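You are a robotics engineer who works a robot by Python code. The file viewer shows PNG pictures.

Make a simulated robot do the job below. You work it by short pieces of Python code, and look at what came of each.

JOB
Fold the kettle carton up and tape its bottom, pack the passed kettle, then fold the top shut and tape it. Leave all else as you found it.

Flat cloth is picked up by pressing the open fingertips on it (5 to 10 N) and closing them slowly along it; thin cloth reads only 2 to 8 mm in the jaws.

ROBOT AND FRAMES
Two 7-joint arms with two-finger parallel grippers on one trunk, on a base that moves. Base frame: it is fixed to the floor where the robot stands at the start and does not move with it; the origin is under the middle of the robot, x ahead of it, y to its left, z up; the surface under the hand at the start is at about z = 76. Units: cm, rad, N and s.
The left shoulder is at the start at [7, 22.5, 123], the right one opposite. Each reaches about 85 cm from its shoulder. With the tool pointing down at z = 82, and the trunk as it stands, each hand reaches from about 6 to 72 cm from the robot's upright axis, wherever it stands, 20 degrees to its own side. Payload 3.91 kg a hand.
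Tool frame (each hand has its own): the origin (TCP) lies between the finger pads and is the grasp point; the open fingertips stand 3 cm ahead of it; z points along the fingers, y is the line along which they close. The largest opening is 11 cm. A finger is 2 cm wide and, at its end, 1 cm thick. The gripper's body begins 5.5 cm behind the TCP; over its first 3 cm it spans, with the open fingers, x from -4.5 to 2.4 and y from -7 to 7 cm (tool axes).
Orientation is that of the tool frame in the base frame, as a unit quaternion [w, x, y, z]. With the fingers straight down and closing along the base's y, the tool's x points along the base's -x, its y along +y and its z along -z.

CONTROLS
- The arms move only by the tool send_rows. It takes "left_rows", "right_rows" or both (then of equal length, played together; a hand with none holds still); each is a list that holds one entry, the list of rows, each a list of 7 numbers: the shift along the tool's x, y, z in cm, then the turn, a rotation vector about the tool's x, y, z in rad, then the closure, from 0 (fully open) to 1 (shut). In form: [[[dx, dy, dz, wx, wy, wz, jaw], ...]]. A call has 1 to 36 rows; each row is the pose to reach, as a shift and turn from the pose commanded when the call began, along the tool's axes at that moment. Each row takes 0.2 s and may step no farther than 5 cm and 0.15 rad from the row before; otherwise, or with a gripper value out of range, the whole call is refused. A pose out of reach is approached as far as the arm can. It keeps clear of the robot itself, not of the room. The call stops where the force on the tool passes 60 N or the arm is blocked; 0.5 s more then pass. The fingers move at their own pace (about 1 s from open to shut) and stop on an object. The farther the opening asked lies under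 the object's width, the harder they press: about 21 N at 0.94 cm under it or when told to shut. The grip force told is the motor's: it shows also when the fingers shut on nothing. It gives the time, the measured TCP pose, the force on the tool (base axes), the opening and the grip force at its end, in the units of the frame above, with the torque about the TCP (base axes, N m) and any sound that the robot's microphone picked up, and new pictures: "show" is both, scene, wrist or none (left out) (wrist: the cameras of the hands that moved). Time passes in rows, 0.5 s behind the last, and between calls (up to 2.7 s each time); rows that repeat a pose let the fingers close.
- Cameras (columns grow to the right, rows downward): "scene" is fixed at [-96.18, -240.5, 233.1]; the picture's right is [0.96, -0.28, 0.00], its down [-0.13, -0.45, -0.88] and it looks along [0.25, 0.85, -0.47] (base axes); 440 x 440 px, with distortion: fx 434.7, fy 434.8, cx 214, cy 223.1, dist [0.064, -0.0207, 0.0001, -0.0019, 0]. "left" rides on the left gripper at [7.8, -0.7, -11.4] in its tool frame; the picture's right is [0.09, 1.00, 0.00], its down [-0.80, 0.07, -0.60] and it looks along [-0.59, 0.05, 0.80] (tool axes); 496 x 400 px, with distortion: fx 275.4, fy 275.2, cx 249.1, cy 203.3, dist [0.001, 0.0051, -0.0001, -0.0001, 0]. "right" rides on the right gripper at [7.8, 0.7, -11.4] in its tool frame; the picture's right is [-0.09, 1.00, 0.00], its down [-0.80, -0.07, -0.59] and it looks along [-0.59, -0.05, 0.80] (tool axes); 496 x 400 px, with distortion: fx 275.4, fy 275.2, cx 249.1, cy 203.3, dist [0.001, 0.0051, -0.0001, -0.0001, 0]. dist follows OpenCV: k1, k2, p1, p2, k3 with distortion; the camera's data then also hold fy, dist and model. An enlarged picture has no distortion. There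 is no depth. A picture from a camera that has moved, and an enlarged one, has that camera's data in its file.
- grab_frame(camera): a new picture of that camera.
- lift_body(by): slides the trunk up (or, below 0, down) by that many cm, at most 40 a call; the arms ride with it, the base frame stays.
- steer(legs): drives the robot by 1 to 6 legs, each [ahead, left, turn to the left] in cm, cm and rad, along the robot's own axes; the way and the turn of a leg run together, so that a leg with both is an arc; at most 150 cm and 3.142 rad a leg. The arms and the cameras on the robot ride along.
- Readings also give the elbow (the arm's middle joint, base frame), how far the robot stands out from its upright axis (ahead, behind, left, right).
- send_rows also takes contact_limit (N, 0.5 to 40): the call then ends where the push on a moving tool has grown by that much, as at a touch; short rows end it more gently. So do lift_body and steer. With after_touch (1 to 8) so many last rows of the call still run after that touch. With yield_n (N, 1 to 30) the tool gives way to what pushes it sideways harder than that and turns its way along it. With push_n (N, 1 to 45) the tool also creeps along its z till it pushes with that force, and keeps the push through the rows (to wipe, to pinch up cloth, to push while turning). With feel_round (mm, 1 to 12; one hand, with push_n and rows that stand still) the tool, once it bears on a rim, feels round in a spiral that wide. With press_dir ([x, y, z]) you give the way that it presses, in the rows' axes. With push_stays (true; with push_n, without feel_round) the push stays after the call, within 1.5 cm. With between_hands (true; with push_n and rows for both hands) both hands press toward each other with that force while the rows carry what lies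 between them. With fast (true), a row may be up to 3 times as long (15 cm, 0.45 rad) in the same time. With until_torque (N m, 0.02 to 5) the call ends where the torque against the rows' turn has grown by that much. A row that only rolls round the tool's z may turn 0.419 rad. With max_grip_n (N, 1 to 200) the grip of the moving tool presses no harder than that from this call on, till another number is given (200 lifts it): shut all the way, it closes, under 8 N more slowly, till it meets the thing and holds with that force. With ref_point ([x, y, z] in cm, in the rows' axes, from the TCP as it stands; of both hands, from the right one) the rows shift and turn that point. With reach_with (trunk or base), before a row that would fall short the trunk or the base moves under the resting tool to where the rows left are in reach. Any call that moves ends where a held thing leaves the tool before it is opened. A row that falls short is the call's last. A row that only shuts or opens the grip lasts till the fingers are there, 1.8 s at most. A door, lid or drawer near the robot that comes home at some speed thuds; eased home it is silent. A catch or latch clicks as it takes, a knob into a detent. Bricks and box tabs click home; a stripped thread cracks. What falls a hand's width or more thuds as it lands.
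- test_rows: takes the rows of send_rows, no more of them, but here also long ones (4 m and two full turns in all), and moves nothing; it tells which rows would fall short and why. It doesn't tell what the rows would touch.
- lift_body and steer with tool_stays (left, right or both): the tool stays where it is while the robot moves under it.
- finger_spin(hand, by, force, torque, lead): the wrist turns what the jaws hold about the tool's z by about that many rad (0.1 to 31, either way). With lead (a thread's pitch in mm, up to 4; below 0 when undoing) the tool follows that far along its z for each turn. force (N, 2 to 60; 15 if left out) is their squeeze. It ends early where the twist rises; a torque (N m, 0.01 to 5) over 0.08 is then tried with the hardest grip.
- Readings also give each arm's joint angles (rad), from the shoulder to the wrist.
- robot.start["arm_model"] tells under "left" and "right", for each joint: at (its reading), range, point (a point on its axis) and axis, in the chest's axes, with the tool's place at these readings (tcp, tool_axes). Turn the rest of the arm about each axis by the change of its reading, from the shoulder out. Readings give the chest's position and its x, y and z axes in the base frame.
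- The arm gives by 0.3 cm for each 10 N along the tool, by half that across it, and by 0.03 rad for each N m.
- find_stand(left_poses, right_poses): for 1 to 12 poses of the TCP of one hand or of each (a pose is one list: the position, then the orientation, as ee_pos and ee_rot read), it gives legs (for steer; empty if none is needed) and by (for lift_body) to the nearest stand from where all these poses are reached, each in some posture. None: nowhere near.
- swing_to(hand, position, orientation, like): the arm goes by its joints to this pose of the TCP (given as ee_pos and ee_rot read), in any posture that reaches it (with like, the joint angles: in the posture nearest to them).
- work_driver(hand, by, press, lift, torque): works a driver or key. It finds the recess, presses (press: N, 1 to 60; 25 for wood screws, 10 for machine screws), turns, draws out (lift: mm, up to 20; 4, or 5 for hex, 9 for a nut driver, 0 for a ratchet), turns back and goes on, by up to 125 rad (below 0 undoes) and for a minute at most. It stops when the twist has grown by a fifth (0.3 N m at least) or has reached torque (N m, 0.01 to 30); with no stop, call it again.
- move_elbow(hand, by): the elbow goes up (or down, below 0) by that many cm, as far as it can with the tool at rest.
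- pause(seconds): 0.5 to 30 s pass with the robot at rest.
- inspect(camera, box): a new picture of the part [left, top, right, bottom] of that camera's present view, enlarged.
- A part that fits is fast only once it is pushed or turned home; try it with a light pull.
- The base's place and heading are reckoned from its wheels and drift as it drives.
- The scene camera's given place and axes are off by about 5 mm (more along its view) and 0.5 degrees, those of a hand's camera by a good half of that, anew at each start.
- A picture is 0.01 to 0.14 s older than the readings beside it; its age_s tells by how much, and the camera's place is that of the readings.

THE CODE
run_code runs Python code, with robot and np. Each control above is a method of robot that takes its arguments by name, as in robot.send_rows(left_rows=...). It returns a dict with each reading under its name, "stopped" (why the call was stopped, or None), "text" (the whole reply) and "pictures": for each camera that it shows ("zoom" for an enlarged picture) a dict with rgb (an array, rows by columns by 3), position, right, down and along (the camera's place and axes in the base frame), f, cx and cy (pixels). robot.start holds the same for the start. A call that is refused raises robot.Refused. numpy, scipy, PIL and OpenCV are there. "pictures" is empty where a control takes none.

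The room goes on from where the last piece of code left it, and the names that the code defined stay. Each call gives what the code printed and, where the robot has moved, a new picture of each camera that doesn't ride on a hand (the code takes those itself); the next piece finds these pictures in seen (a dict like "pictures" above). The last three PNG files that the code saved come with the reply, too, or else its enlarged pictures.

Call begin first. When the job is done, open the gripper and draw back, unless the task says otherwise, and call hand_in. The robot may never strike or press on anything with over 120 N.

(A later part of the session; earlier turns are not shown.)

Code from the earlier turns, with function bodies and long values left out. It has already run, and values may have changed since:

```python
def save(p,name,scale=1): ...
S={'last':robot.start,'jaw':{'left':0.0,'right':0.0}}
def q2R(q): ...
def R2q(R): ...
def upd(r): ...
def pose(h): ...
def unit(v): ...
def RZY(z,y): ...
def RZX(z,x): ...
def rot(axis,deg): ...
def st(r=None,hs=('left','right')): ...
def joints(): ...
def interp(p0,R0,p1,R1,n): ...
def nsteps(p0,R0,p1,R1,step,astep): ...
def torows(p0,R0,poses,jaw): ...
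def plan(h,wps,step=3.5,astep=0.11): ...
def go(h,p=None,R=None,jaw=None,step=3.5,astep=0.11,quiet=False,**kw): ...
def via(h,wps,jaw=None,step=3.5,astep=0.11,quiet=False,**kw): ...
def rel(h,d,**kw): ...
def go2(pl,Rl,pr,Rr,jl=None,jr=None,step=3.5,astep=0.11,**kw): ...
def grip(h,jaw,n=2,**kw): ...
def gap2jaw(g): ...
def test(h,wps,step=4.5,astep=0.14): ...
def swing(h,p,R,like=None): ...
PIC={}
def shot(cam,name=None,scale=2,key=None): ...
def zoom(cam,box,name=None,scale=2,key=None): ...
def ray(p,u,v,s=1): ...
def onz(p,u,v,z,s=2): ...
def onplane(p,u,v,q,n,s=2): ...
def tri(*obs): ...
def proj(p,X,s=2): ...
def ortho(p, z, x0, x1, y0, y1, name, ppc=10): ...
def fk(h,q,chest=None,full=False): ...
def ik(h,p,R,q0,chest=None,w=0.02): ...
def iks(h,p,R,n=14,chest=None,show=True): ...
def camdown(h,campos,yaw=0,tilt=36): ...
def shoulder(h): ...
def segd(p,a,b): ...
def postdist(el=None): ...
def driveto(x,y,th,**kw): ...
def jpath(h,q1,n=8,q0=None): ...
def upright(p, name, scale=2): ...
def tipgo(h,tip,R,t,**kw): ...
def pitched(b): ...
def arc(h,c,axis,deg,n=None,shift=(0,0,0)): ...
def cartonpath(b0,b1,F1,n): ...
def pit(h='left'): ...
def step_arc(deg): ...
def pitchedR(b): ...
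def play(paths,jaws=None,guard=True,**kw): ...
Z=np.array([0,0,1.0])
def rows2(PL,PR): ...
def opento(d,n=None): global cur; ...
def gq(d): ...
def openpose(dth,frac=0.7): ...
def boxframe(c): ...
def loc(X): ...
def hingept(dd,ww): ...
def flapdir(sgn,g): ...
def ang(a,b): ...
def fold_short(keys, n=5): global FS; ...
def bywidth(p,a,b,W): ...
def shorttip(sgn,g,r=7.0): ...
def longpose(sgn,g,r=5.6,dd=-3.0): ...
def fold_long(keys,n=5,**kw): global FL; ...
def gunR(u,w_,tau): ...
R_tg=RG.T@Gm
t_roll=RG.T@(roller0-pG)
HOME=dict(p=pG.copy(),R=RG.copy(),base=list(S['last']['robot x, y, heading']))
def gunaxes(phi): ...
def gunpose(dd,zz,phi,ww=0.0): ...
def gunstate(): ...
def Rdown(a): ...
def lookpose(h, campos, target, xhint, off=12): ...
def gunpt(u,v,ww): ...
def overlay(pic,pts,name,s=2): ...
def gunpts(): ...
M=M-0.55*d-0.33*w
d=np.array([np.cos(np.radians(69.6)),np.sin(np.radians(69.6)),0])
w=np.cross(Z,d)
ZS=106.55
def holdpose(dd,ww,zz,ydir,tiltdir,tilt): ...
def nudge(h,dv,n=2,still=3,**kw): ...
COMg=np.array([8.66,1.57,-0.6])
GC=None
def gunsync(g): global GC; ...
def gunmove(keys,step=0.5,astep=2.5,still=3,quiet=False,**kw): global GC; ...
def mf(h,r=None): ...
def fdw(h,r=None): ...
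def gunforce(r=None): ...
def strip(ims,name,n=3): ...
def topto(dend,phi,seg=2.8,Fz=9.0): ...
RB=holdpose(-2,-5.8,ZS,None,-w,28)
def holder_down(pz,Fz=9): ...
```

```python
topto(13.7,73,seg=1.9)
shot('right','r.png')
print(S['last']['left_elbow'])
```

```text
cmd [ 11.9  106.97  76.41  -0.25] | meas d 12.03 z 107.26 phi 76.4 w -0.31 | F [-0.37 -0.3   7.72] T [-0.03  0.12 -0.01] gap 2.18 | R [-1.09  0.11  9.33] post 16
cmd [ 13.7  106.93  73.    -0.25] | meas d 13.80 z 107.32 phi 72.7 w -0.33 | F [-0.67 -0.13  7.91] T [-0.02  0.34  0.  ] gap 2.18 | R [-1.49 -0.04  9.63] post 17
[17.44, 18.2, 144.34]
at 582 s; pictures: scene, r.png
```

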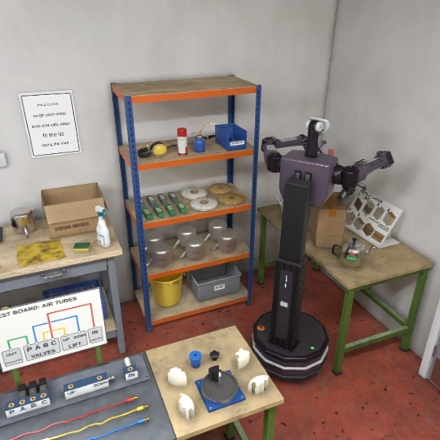

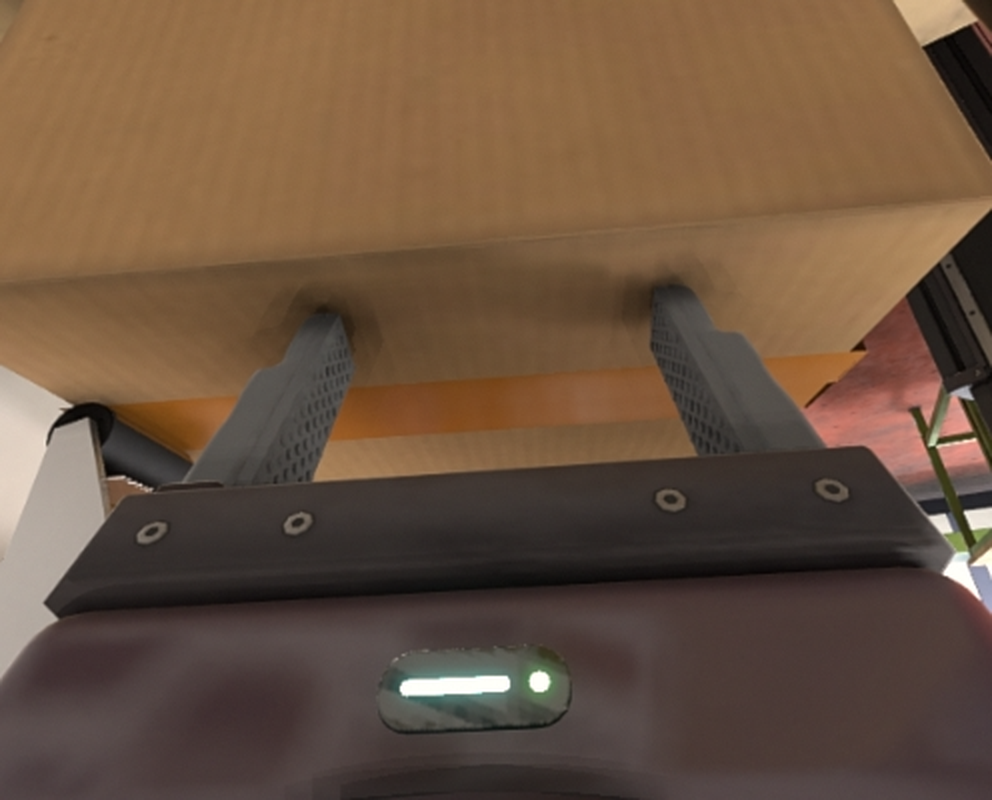

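```python
gunmove([(13.9,108.0,72)])
nudge('right',[0,0,2.5],n=3)
A0=np.array([19.65,-32.0,0.743]); B0=np.array([24,-14,0.05])
def wd():
    p,R=pose('left'); return np.linalg.norm(p-19*R[:,2]-shoulder('left'))
for f in (0.15,0.3):
    r=driveto(*(A0+(B0-A0)*f),tool_stays='both'); print(gunstate(),'wd',wd(),r['left_elbow'],gunforce()[0])
    if postdist()<13 or r['stopped']: break
```

```text
cmd [ 13.9  108.    72.    -0.25] | meas d 14.29 z 108.07 phi 72.3 w -0.34 | F [ 0.21  0.17 -0.58] T [-0.   -0.01  0.  ] gap 2.18 | R [-2.5  0.5 10.2] post 17
base [20.24, -29.31, 0.64] None post 12.6
[ 14.33  -0.32 107.95  72.16] wd 50.74609429420671 [17.04, 22.53, 143.98] [ 0.26  0.74 -0.85]
at 588 s; pictures: scene
```

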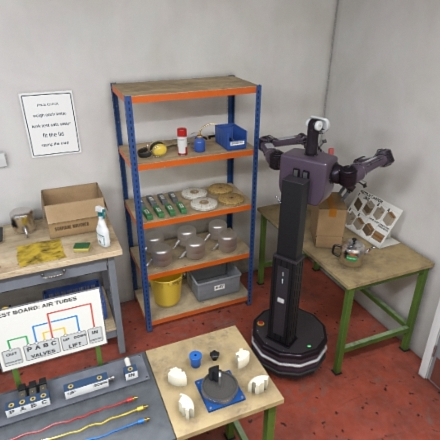

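```python
def wdof(g):
    p,R=gunpose(*g); return np.linalg.norm(p-19*R[:,2]-shoulder('left'))
def extend(lim=56.3,pmin=35):
    ph=GC[2]
    while ph>pmin and wdof((GC[0],GC[1],ph-1,GC[3]))<lim: ph-=1
    if ph<GC[2]: gunmove([(GC[0],GC[1],ph)])
for f in (0.27,0.4,0.55,0.7,0.85):
    extend()
    if S['last']['stopped'] or 'out of reach' in S['last']['text']: break
    r=driveto(*(A0+(B0-A0)*f),tool_stays='both'); print(f,gunstate(),'wd',wd(),r['left_elbow'],gunforce()[0],loc(pose('right')[0]))
    if postdist()<11 or r['stopped']: break
```

```text
cmd [ 13.9  108.    60.    -0.25] | meas d 14.28 z 108.03 phi 60.2 w -0.29 | F [ 0.07 -0.03 -0.3 ] T [ 0.01 -0.02  0.  ] gap 2.18 | R [-0.11 -0.3   0.11] post 14
base [21.16, -27.05, 0.551] None post 10.6
0.27 [ 14.36  -0.33 108.05  60.1 ] wd 52.688567504077234 [19.94, 25.37, 142.63] [ 1.03 -1.33 -1.55] [ -1.69  -7.14 111.5 ]
at 591 s; pictures: scene
```

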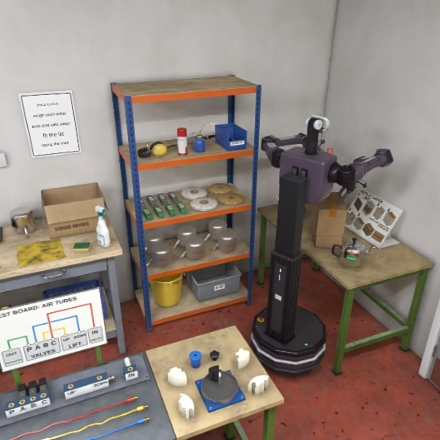

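```python
nudge('right',[0,0,3],n=2)
for b in [(22.5,-27.5,0.38),(24,-26.5,0.2),(24.5,-23,0.05),(24.5,-19,0.0)]:
    extend()
    if S['last']['stopped'] or 'out of reach' in S['last']['text']: break
    r=driveto(*b,tool_stays='left'); print(b,gunstate(),'wd',wd(),r['left_elbow'],gunforce()[0],pose('right')[0])
    if postdist()<10 or r['stopped']: break
```

```text
cmd [ 13.9  108.    52.    -0.25] | meas d 14.45 z 107.88 phi 52.5 w -0.48 | F [ 0.07  0.01 -0.43] T [-0.04 -0.02  0.01] gap 2.18 | R [-0.1  -0.11  0.08] post 12
base [22.61, -27.53, 0.382] None post 11.4
(22.5, -27.5, 0.38) [ 14.28  -0.21 107.99  52.04] wd 52.46326690957675 [22.39, 25.97, 141.75] [-0.28  0.75  0.15] [ 69.77 -11.37 114.56]
cmd [ 13.9  108.    43.    -0.25] | meas d 14.43 z 108.00 phi 43.4 w -0.57 | F [ 0.15 -0.05 -0.48] T [-0.01 -0.05  0.01] gap 2.18 | R [-0.15 -0.01  0.18] post 14
base [24.14, -26.45, 0.202] None post 13.0
(24, -26.5, 0.2) [ 14.37  -0.43 107.96  43.15] wd 52.699433244145645 [25.73, 27.03, 141.5] [-0.42  0.27  0.25] [ 73.5  -19.35 114.6 ]
cmd [ 13.9  108.    35.    -0.25] | meas d 14.28 z 107.99 phi 35.3 w -0.46 | F [ 0.24  0.29 -0.31] T [ 0.01 -0.05  0.02] gap 2.18 | R [-0.01  0.12  0.05] post 16
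base [24.09, -22.87, 0.052] None post 12.5
(24.5, -23, 0.05) [ 14.25  -0.52 108.03  35.32] wd 51.73977581777433 [26.87, 29.74, 143.57] [-0.26  0.12 -0.75] [ 74.23 -23.24 114.6 ]
base [24.7, -19.03, 0.002] None post 11.3
(24.5, -19, 0.0) [ 14.48  -0.37 107.89  35.1 ] wd 48.23066205270961 [26.65, 32.94, 144.65] [ 0.06 -0.73 -0.25] [ 74.63 -22.   114.65]
at 606 s; pictures: scene
```

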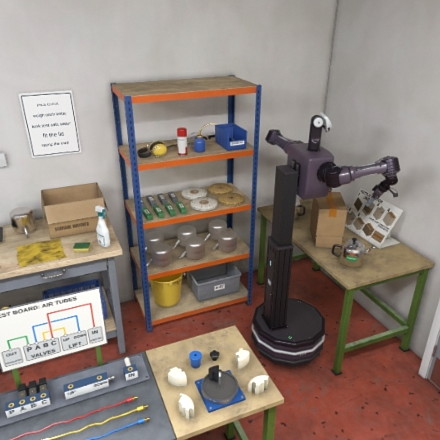

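```python
r=driveto(27.8,-21,-0.04,tool_stays='left'); print(gunstate(),'wd',wd(),r['left_elbow'],pose('right')[0])
print(shoulder('left'),shoulder('right'))
pz=holdpose(3,-5.8,ZS+7,None,-w,28)
test('right',[pz]); iks('right',*pz)
```

```text
base [27.95, -21.01, -0.046] None post 13.5
[ 14.49  -0.46 108.    34.93] wd 48.21283069636907 [28.19, 30.34, 146.27] [ 77.45 -25.88 114.76]
[ 35.83   1.56 142.53] [ 33.9  -43.4  142.65]
right hand would fall short: row 1 (row 1: the arm would meet the robot's body; short by 4.3 cm and 0.087 rad; no clear posture reaches the last pose from here; it does with the base 7.1 cm ahead and 7.1 to the left; it does with the tool turned by [0.209, -0.087, -0.122] rad about the base axes; with reach_with the robot looks for a place from which the rows are in reach)
at 608 s; pictures: scene
```

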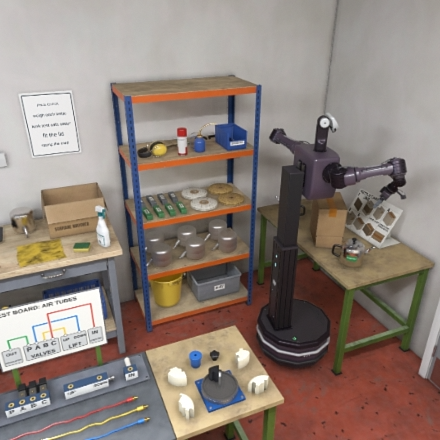

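```python
pz=holdpose(-2,0,ZS,None,-d,20)
test('right',[(pz[0]+12*Z,pz[1]),pz])
go('right',pz[0]+14*Z+4*d,pz[1],jaw=gap2jaw(7))
p=shot('right','r.png',key='r1'); shot('left','l.png')
C=[M+d*a*14.4+w*b*8.75 for a in(-1,1) for b in(-1,1)]
overlay(p,C+[M+d*a for a in np.arange(-14,15,2)]+gunpts(),'o.png')
```

```text
every row is in reach
r p [59.56, 1.71, 123.67] z [ 0.12  0.32 -0.94] y [-0.94  0.35  0.  ] F [0.4, -0.3, 0.0] T [0.0, -0.01, 0.02] gap 6.91 g 0.0
   right joints allow a turn about the tool's z of: [0.698, -1.745] | stops so far: 2
at 610 s; pictures: scene, r.png, l.png, o.png
```

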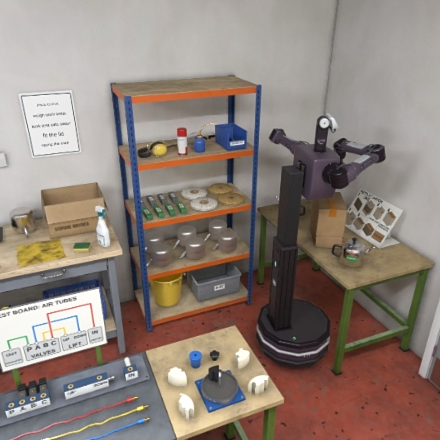

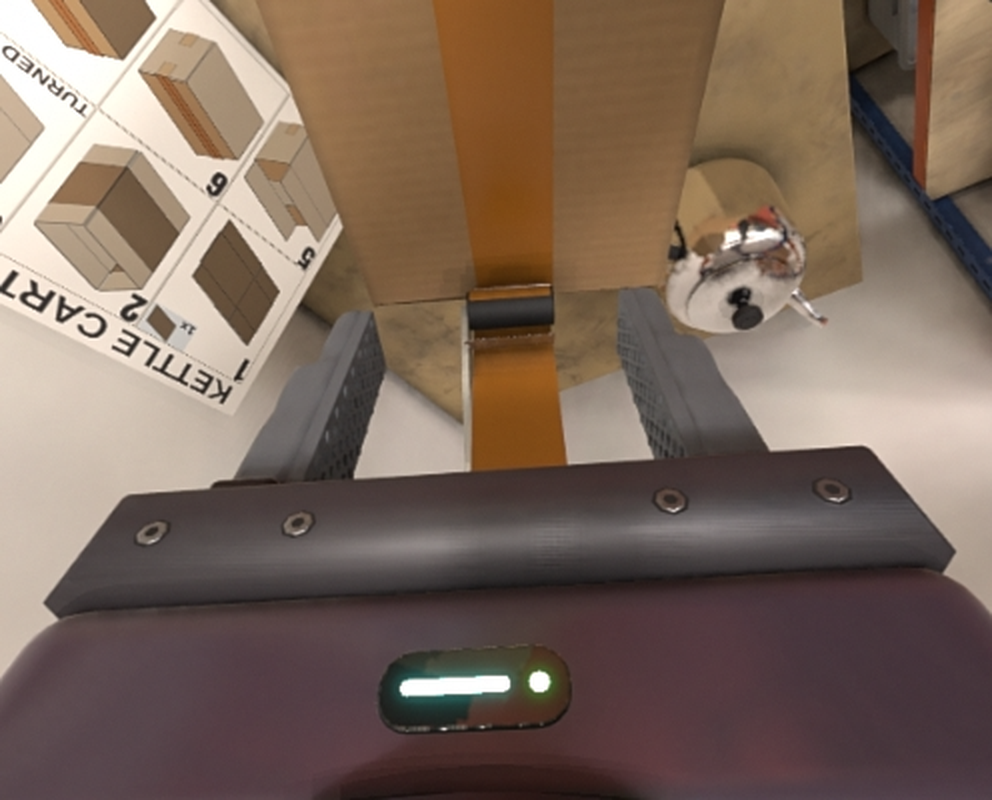

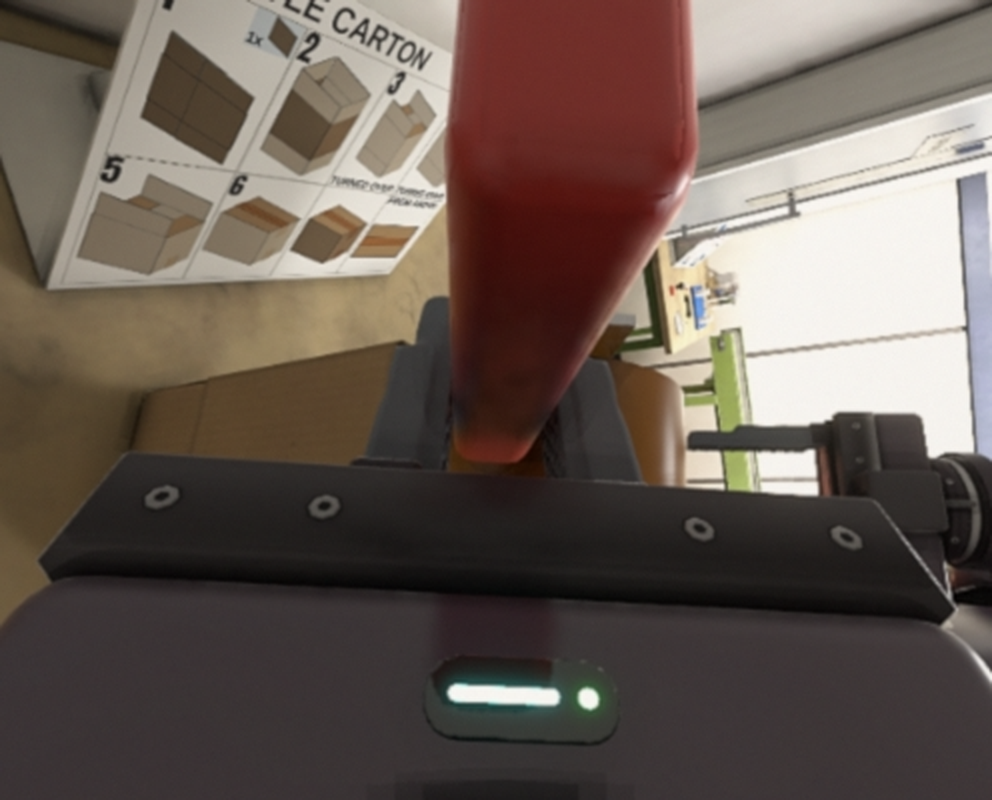

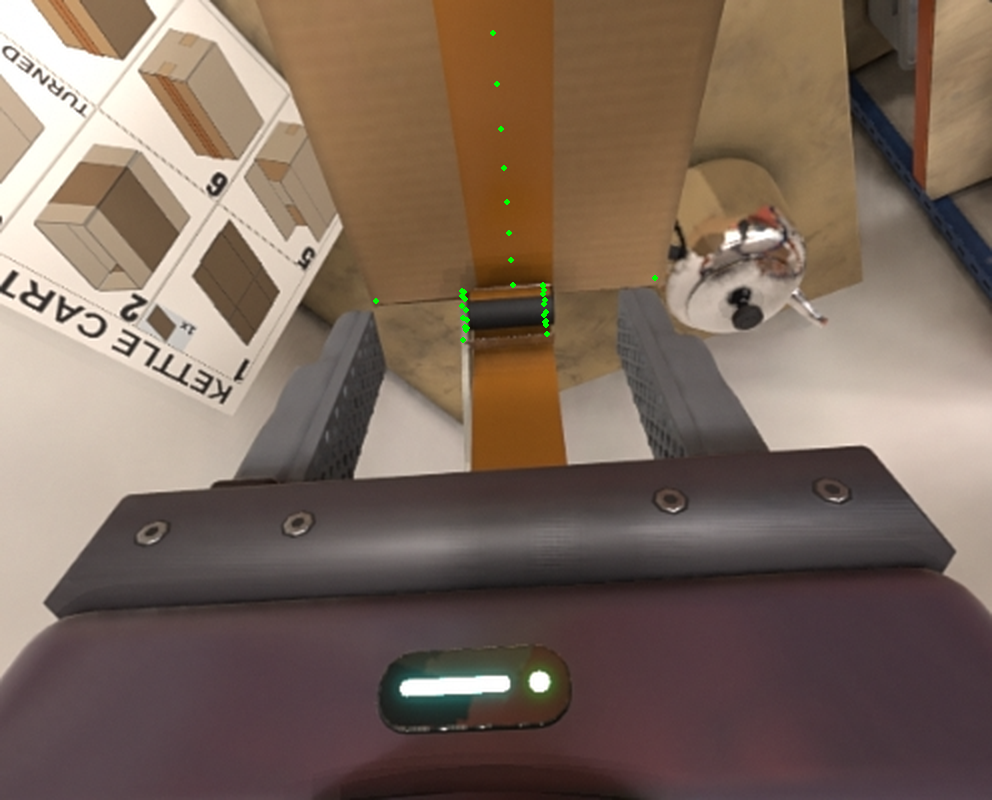

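```python
p=PIC['r1']
for uv in [(372,305),(667,286),(257,0),(725,0),(433,0),(553,0),(474,285),(552,282)]:
    print(uv,loc(onz(p,*uv,106.4)))
zoom('right',[170,110,350,220],'z.png',key='z1')
```

```text
(372, 305) [ 14.7  -9.1 106.4]
(667, 286) [ 15.17   9.61 106.4 ]
(257, 0) [ -1.99  -8.95 106.4 ]
(725, 0) [ -0.28   9.23 106.4 ]
(433, 0) [ -1.37  -2.21 106.4 ]
(553, 0) [ -0.93   2.45 106.4 ]
(474, 285) [ 13.71  -2.43 106.4 ]
(552, 282) [ 14.01   2.39 106.4 ]
at 610 s; pictures: z.png
```

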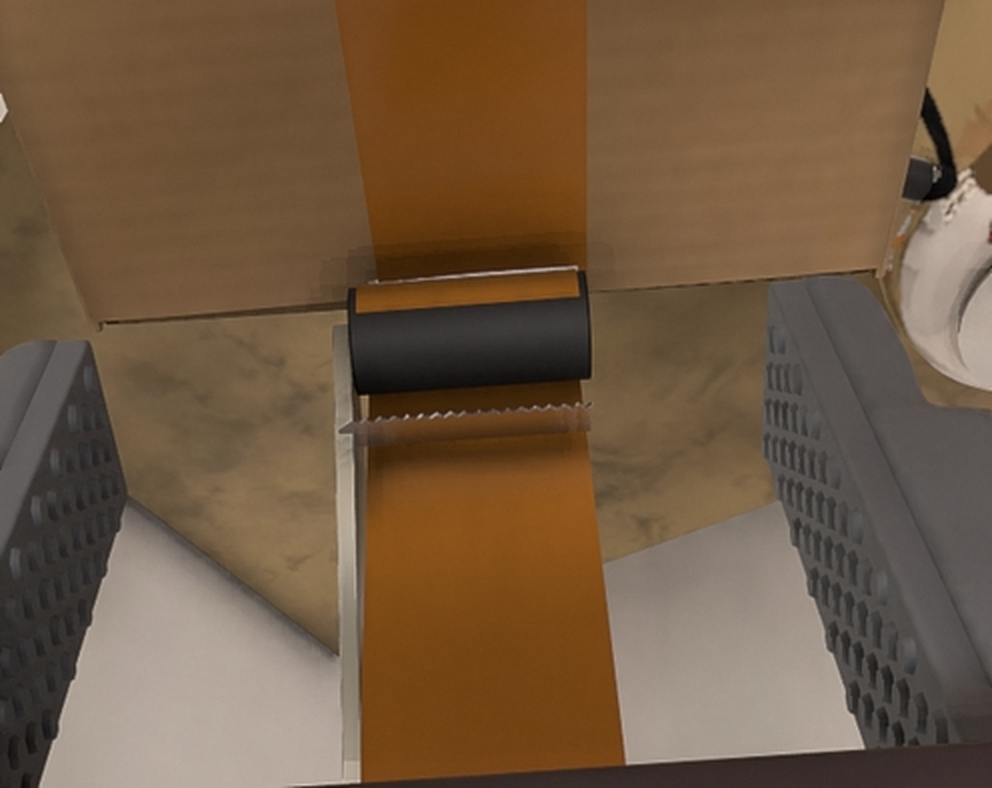

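```python
M=M+0.3*d+0.15*w
RB=holdpose(3,0,ZS,None,-d,20)
go('right',RB[0]+3*Z,RB[1],quiet=True); holder_down(RB,12)
gunsync((14.3,108.0,34,-0.25)); print(gunstate())
gunmove([(15.6,108,33),(16.6,107.0,31),(16.6,105.6,30)])
for k in range(10):
    F,T=gunmove([(GC[0]-0.25,105.6,30)])
    if F[0]>2: break
```

```text
holder [-2.41 -0.92 14.13] [ 0.06 -0.07 -0.1 ]
[ 14.25  -0.11 108.02  33.91]
cmd [ 16.6  105.6   30.    -0.25] | meas d 16.79 z 105.50 phi 30.2 w -0.13 | F [ 0.49 -0.05 -0.33] T [-0.03 -0.14  0.03] gap 2.18 | R [-3.1  -0.34 14.  ] post 17
cmd [ 16.35 105.6   30.    -0.25] | meas d 16.53 z 105.29 phi 30.5 w -0.21 | F [ 3.22 -0.13  0.18] T [-0.04 -0.41  0.  ] gap 2.21 | R [-3.68 -0.24 14.33] post 17
at 629 s; pictures: scene
```

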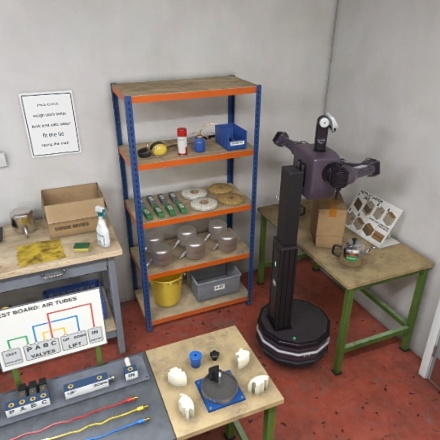

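```python
p=shot('right',key='r2'); C=[M+d*a*14.4+w*b*8.75 for a in(-1,1) for b in(-1,1)]
overlay(p,C+[M+d*a for a in np.arange(-14,15,2)]+gunpts(),'o.png')
p=shot('left',key='l2'); overlay(p,C+[c-Z*k for c in C[2:] for k in (5,10,15,21.4,30.4)]+gunpts(),'l.png')
zoom('scene',[300,180,360,255],'z.png')
```

```text
at 629 s; pictures: o.png, l.png, z.png
```

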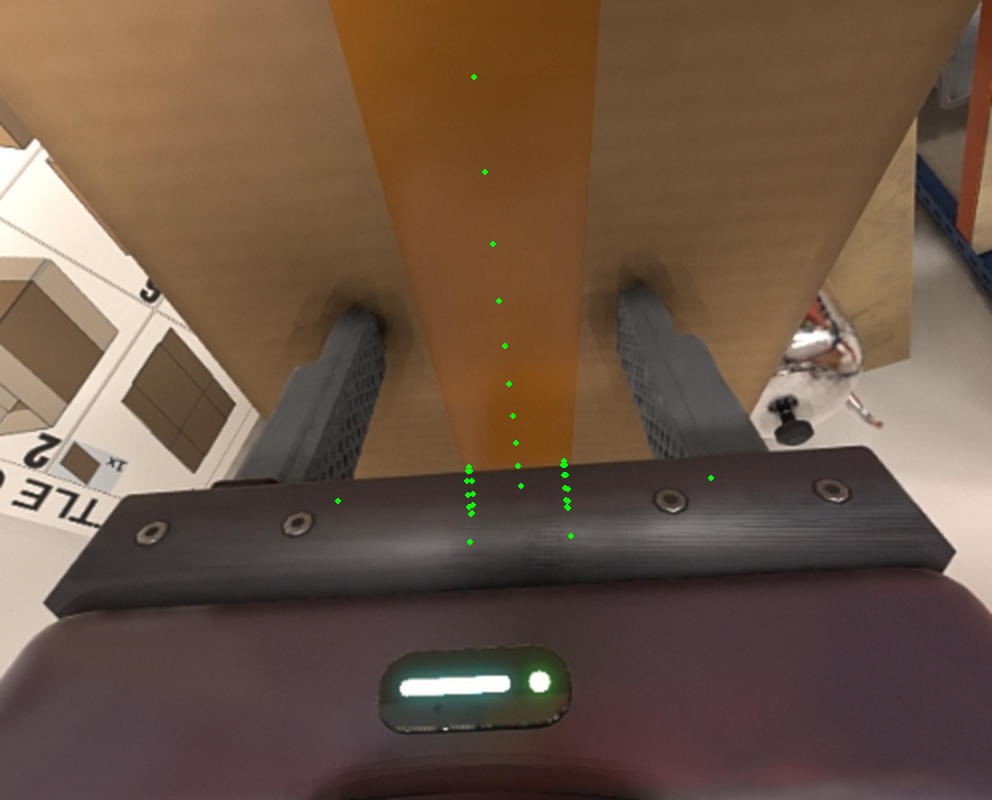

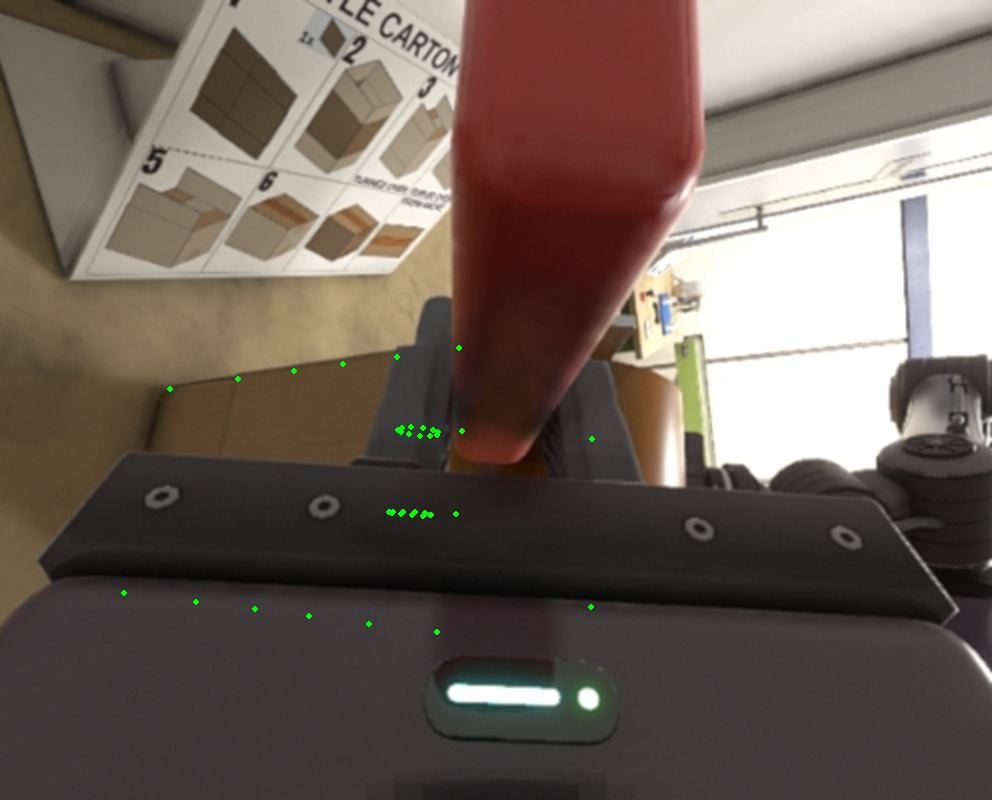

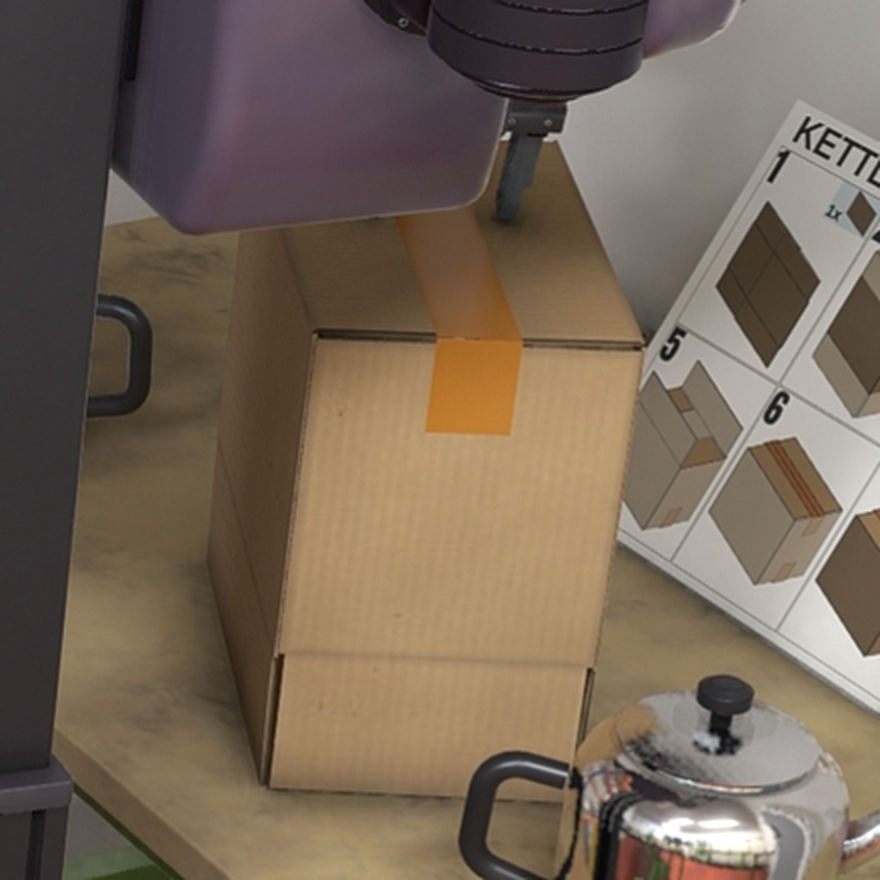

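```python
for k in range(8):
    F,T=gunmove([(GC[0]-0.12,105.9,30)])
    if F[0]>5.3: break
def wallto(zend,phi,Fd=5.6,seg=1.0,k=12,sgn=1):
    while abs(GC[1]-zend)>1e-6:
        F,_=gunforce(); dd=GC[0]+sgn*np.clip((sgn*F[0]-Fd)/k,-0.15,0.15)
        nz=GC[1]+np.clip(zend-GC[1],-seg,seg); ph=GC[2]+(phi-GC[2])*(nz-GC[1])/(zend-GC[1])
        F,T=gunmove([(dd,nz,ph)],step=0.25)
        if S['last']['stopped'] or postdist()<10 or abs(F[0])>9 or 'out of reach' in S['last']['text']: print('halt'); break
if F[0]>5.0: wallto(100.9,30)
```

```text
cmd [ 16.23 105.9   30.    -0.25] | meas d 16.41 z 105.69 phi 30.6 w -0.18 | F [ 3.13 -0.1  -0.37] T [-0.04 -0.44  0.  ] gap 2.21 | R [-3.33 -0.39 14.38] post 16
cmd [ 16.11 105.9   30.    -0.25] | meas d 16.35 z 105.62 phi 30.7 w -0.19 | F [ 3.89 -0.36  0.02] T [-0.09 -0.48  0.01] gap 2.23 | R [-3.57 -0.2  14.23] post 16
cmd [ 15.99 105.9   30.    -0.25] | meas d 16.27 z 105.66 phi 30.7 w -0.12 | F [ 3.78 -0.29  0.2 ] T [-0.06 -0.44  0.01] gap 2.25 | R [-3.54 -0.14 13.94] post 16
cmd [ 15.87 105.9   30.    -0.25] | meas d 16.21 z 105.58 phi 30.7 w -0.24 | F [3.94 0.16 0.03] T [-0.02 -0.52  0.05] gap 2.26 | R [-3.62 -0.46 14.22] post 16
cmd [ 15.75 105.9   30.    -0.25] | meas d 16.14 z 105.70 phi 30.8 w -0.29 | F [4.56 0.02 0.03] T [-0.05 -0.53  0.1 ] gap 2.3 | R [-3.43 -0.58 13.96] post 16
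cmd [ 15.63 105.9   30.    -0.25] | meas d 15.94 z 105.74 phi 30.7 w -0.18 | F [ 4.42 -0.05  0.24] T [-0.04 -0.57  0.12] gap 2.29 | R [-4.05 -0.41 14.29] post 16
cmd [ 15.51 105.9   30.    -0.25] | meas d 16.01 z 105.61 phi 30.9 w -0.22 | F [ 4.58 -0.4  -0.11] T [-0.05 -0.54  0.1 ] gap 2.3 | R [-3.45 -0.32 14.34] post 16
cmd [ 15.39 105.9   30.    -0.25] | meas d 15.75 z 105.57 phi 30.8 w -0.18 | F [ 4.66 -0.21 -0.04] T [-0.12 -0.58  0.15] gap 2.34 | R [-3.52 -0.24 14.5 ] post 16
at 636 s; pictures: scene
```

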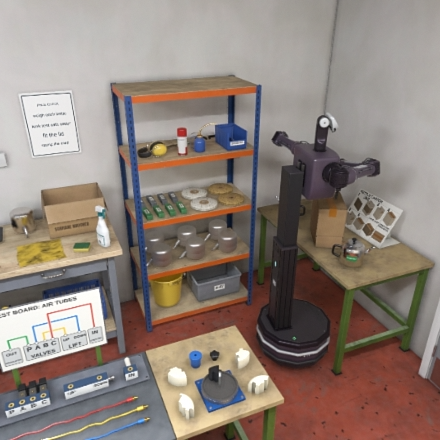

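```python
gunmove([(17.0,105.9,30)])
for ph in (20,15,10,5):
    p,R=gunpose(15.8,100.5,ph,-0.25); wr=p-19*R[:,2]
    print(ph,'tcp',p,'wrist',wr,[round(np.linalg.norm(wr-shoulder('left')+Z*k),1) for k in (0,6,12,16)])
r=upd(robot.lift_body(by=-13,tool_stays='both')); st(r); print(gunstate(),postdist(),r['left_elbow'],r['right_elbow'],r['chest position'])
```

```text
cmd [ 17.   105.9   30.    -0.25] | meas d 16.87 z 105.91 phi 29.8 w -0.12 | F [-0.21 -0.11 -0.64] T [ 0.   -0.03 -0.02] gap 2.33 | R [-2.49 -0.07 13.4 ] post 17
20 tcp [ 70.06  32.45 110.66] wrist [ 59.88  47.99 114.67] [np.float64(59.3), np.float64(56.7), np.float64(54.7), np.float64(53.7)]
15 tcp [ 70.35  33.22 109.11] wrist [ 60.27  49.04 112.15] [np.float64(61.5), np.float64(58.8), np.float64(56.5), np.float64(55.4)]
10 tcp [ 70.59  33.86 107.5 ] wrist [ 60.59  49.89 109.54] [np.float64(63.6), np.float64(60.7), np.float64(58.3), np.float64(56.9)]
5 tcp [ 70.77  34.37 105.84] wrist [ 60.82  50.52 106.86] [np.float64(65.6), np.float64(62.5), np.float64(59.9), np.float64(58.4)]
l p [69.75, 31.76, 119.08] z [ 0.55 -0.78 -0.31] y [-0.18 -0.47  0.87] F [-0.9, -0.3, -4.0] T [0.3, -0.11, 0.01] gap 2.29 g 20.7
r p [59.54, 3.12, 109.61] z [ 0.12  0.32 -0.94] y [-0.94  0.35  0.  ] F [-1.5, -2.2, 11.8] T [-0.09, -0.06, 0.02] gap 6.9 g 0.0
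   stops so far: 2
[ 17.02  -0.12 106.13  29.79] 14.065006221114873 [28.6, 29.88, 134.4] [61.61, -33.31, 134.79] [28.22, -20.56, 129.44]
at 640 s; pictures: scene
```

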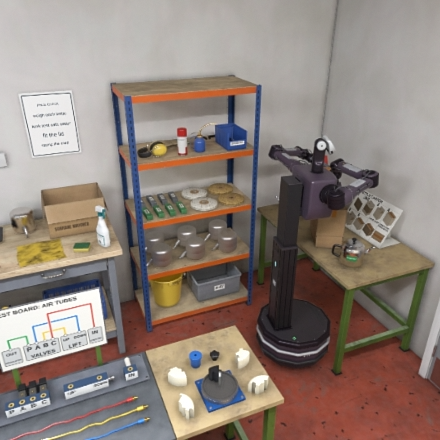

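```python
gunmove([(17.2,106.6,14)])
for k in range(3):
    if fdw('right')[2]<12.5: nudge('right',[0,0,-0.08])
for k in range(14):
    F,T=gunmove([(GC[0]-0.2,106.6,14)])
    if F[0]>5.3 or S['last']['left_finger_gap']>2.4: break
p=shot('left',key='l2'); overlay(p,C+[c-Z*k for c in C[2:] for k in (5,10,15,21.4,30.4)]+gunpts(),'l.png')
```

```text
cmd [ 17.2  106.6   14.    -0.25] | meas d 17.01 z 106.56 phi 13.7 w -0.23 | F [ 0.07 -0.11 -0.76] T [-0.02 -0.01  0.  ] gap 2.29 | R [-2.53  0.48 13.3 ] post 18
cmd [ 17.   106.6   14.    -0.25] | meas d 16.86 z 106.51 phi 13.8 w -0.18 | F [-0.24  0.2  -0.24] T [-0.02 -0.03 -0.01] gap 2.29 | R [-2.26  0.92 13.03] post 17
cmd [ 16.8  106.6   14.    -0.25] | meas d 16.77 z 106.63 phi 13.8 w -0.26 | F [-0.11 -0.1  -0.15] T [-0.02 -0.03  0.01] gap 2.29 | R [-2.24  0.5  13.12] post 17
cmd [ 16.6  106.6   14.    -0.25] | meas d 16.60 z 106.60 phi 13.8 w -0.30 | F [-0.23  0.24 -0.29] T [-0.04 -0.02 -0.01] gap 2.29 | R [-2.4   0.32 13.35] post 17
cmd [ 16.4  106.6   14.    -0.25] | meas d 16.27 z 106.64 phi 13.8 w -0.27 | F [-0.17  0.06 -0.76] T [0.   0.01 0.05] gap 2.29 | R [-2.41  0.19 13.09] post 17
cmd [ 16.2  106.6   14.    -0.25] | meas d 16.17 z 106.64 phi 13.8 w -0.06 | F [ 0.15 -0.36 -0.36] T [-0.05 -0.01  0.03] gap 2.29 | R [-2.42  0.13 13.09] post 16
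cmd [ 16.   106.6   14.    -0.25] | meas d 16.14 z 106.31 phi 14.3 w -0.12 | F [ 2.75 -0.03  0.01] T [-0.02 -0.18  0.04] gap 2.29 | R [-3.9   0.35 13.44] post 17
cmd [ 15.8  106.6   14.    -0.25] | meas d 16.07 z 106.23 phi 14.8 w -0.21 | F [6.19 0.18 0.36] T [-0.05 -0.45  0.08] gap 2.29 | R [-4.19  0.07 14.01] post 16
at 649 s; pictures: scene, l.png
```

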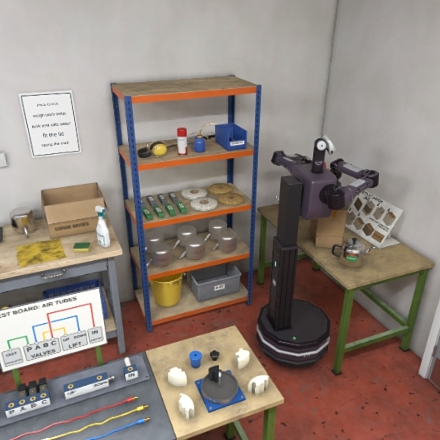

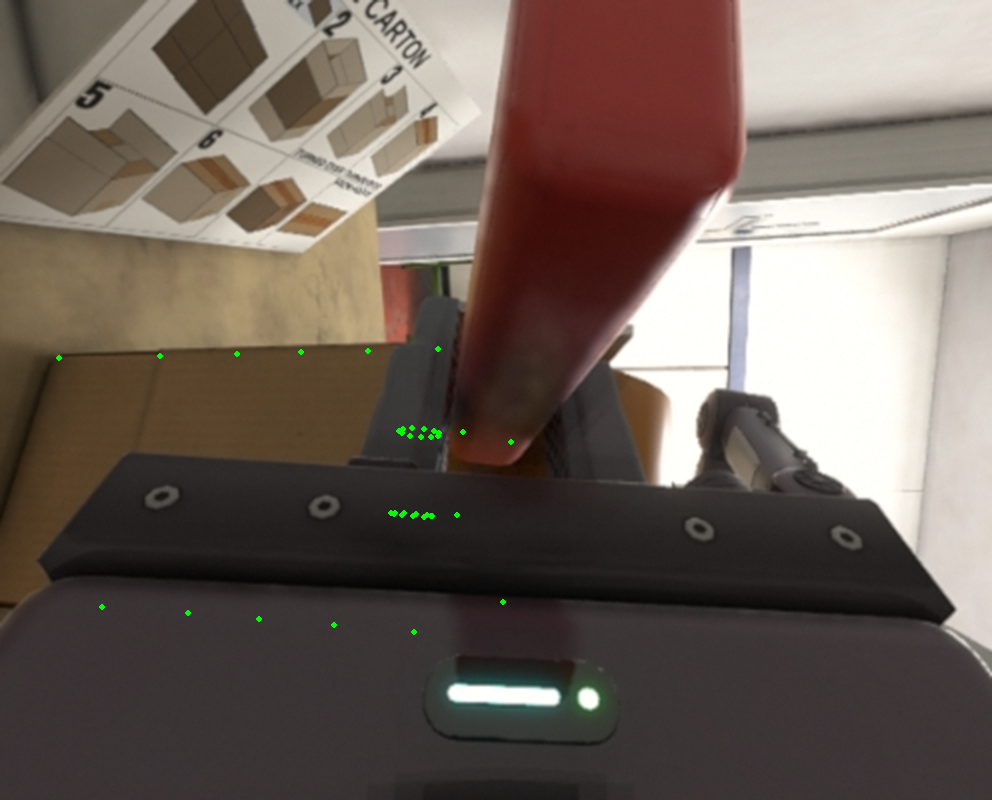

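```python
gunmove([(15.8,107.5,14)],step=0.25)
wallto(102.5,14,Fd=6.2,k=18)
```

```text
cmd [ 15.8  107.5   14.    -0.25] | meas d 15.76 z 107.62 phi 13.7 w -0.13 | F [ 0.12 -0.03 -0.45] T [-0.01 -0.02 -0.01] gap 2.31 | R [-2.06  0.58 13.14] post 16
cmd [ 15.65 106.5   14.    -0.25] | meas d 15.85 z 106.63 phi 13.8 w -0.26 | F [ 5.96 -0.48  2.81] T [-0.06  0.03  0.07] gap 2.17 | R [-3.8   0.64 13.76] post 16
cmd [ 15.64 105.5   14.    -0.25] | meas d 15.97 z 106.36 phi 12.4 w -0.30 | F [14.09 -0.98 10.94] T [-0.01  0.99  0.09] gap 2.22 | R [-4.91  0.12 14.13] post 17
halt
at 654 s; pictures: scene
```

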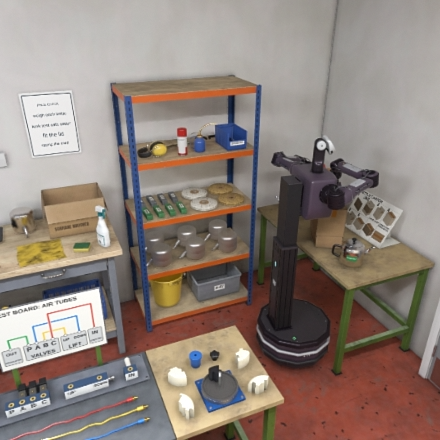

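```python
gunmove([(16.1,106.6,14)]); gunmove([(16.7,106.6,14)]); gunmove([(16.7,105.5,14)])
p=shot('left',key='l2'); overlay(p,C+[c-Z*k for c in C[2:] for k in (5,10,15,21.4,30.4)]+gunpts(),'l.png')
for k in range(14):
    F,T=gunmove([(GC[0]-0.12,105.5,14)])
    if F[0]>5.3 or S['last']['left_finger_gap']>2.4: break
zoom('scene',[300,180,360,255],'z.png')
```

```text
cmd [ 16.1  106.6   14.    -0.25] | meas d 16.10 z 106.59 phi 13.8 w -0.32 | F [-0.14  0.24 -0.41] T [-0.03 -0.01  0.02] gap 2.19 | R [-2.03  0.53 12.56] post 17
cmd [ 16.7  106.6   14.    -0.25] | meas d 16.69 z 106.63 phi 13.8 w -0.21 | F [ 0.25  0.19 -0.55] T [ 0.   -0.06 -0.01] gap 2.19 | R [-2.82  0.54 12.83] post 17
cmd [ 16.7  105.5   14.    -0.25] | meas d 16.65 z 105.43 phi 13.8 w -0.05 | F [ 0.44  0.16 -0.91] T [ 0.03 -0.04  0.02] gap 2.19 | R [-2.53  0.4  13.11] post 17
cmd [ 16.58 105.5   14.    -0.25] | meas d 16.60 z 105.40 phi 13.8 w -0.06 | F [ 0.26 -0.05 -0.24] T [-0.02 -0.01  0.06] gap 2.19 | R [-2.82  0.48 12.6 ] post 17
cmd [ 16.46 105.5   14.    -0.25] | meas d 16.54 z 105.43 phi 14.0 w -0.21 | F [ 1.05 -0.02 -0.64] T [-0.02 -0.07  0.01] gap 2.19 | R [-2.88  0.27 13.07] post 17
cmd [ 16.34 105.5   14.    -0.25] | meas d 16.52 z 105.43 phi 14.2 w -0.24 | F [ 2.82  0.09 -0.1 ] T [-0.02 -0.2  -0.01] gap 2.19 | R [-3.25  0.38 13.74] post 17
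cmd [ 16.22 105.5   14.    -0.25] | meas d 16.51 z 105.30 phi 14.5 w -0.15 | F [ 4.98 -0.31  0.18] T [-0.05 -0.3  -0.01] gap 2.23 | R [-3.83  0.1  13.75] post 17
cmd [ 16.1  105.5   14.    -0.25] | meas d 16.33 z 105.30 phi 14.7 w -0.19 | F [ 5.94 -0.19 -0.12] T [ 0.01 -0.41 -0.02] gap 2.25 | R [-3.81 -0.05 13.7 ] post 17
at 662 s; pictures: scene, l.png, z.png
```

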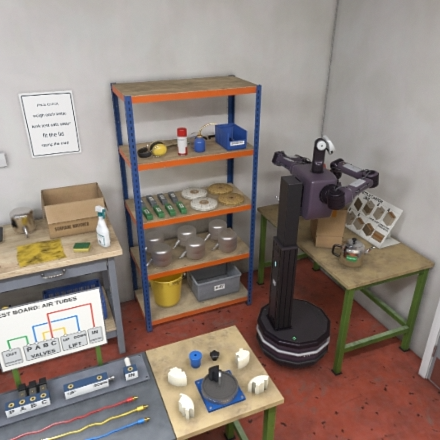

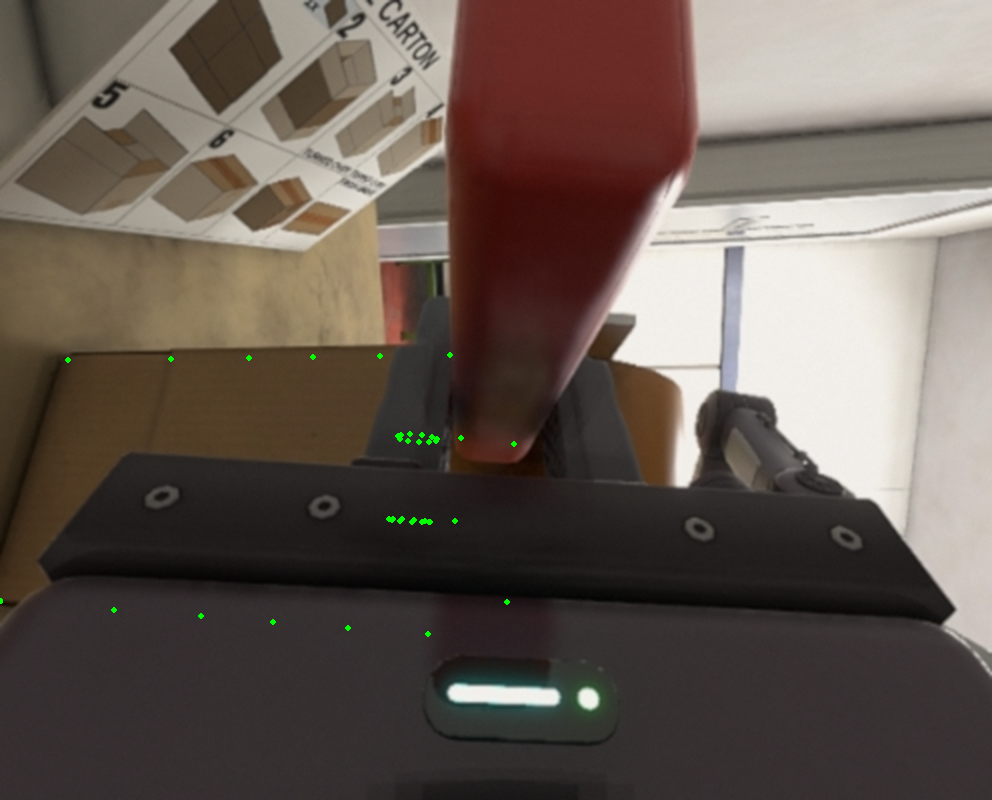

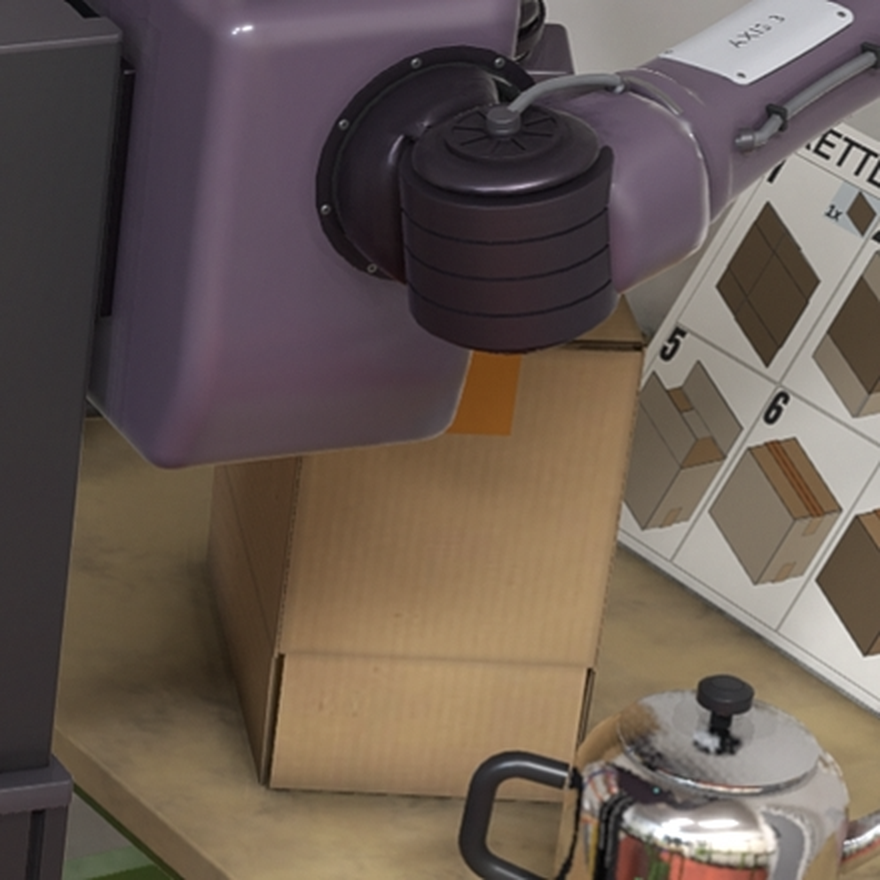

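```python
wallto(100.9,14,Fd=6.0,k=18)
p=shot('left',key='l2'); overlay(p,C+gunpts(),'l.png')
```

```text
cmd [ 16.1  104.5   14.    -0.25] | meas d 16.49 z 104.10 phi 14.6 w -0.19 | F [ 5.61 -0.23  0.58] T [-0.06 -0.38 -0.05] gap 2.25 | R [-3.93  0.83 13.56] post 17
cmd [ 16.08 103.5   14.    -0.25] | meas d 16.34 z 103.32 phi 14.5 w -0.18 | F [ 5.43 -0.16 -0.03] T [-0.04 -0.33 -0.02] gap 2.25 | R [-3.98  0.21 13.41] post 17
cmd [ 16.04 102.5   14.    -0.25] | meas d 16.45 z 102.17 phi 14.5 w -0.28 | F [ 4.59 -0.17 -0.07] T [-0.02 -0.32 -0.05] gap 2.25 | R [-3.3   0.03 13.7 ] post 18
cmd [ 15.96 101.5   14.    -0.25] | meas d 16.35 z 101.06 phi 14.7 w -0.41 | F [ 6.1   0.01 -0.05] T [ 0.01 -0.45 -0.02] gap 2.24 | R [-3.81  0.33 13.68] post 18
cmd [ 15.97 100.9   14.    -0.25] | meas d 16.42 z 100.53 phi 14.8 w -0.20 | F [ 6.47 -0.09  0.23] T [-0.07 -0.41  0.04] gap 2.25 | R [-3.79  0.56 13.43] post 18
at 670 s; pictures: scene, l.png
```

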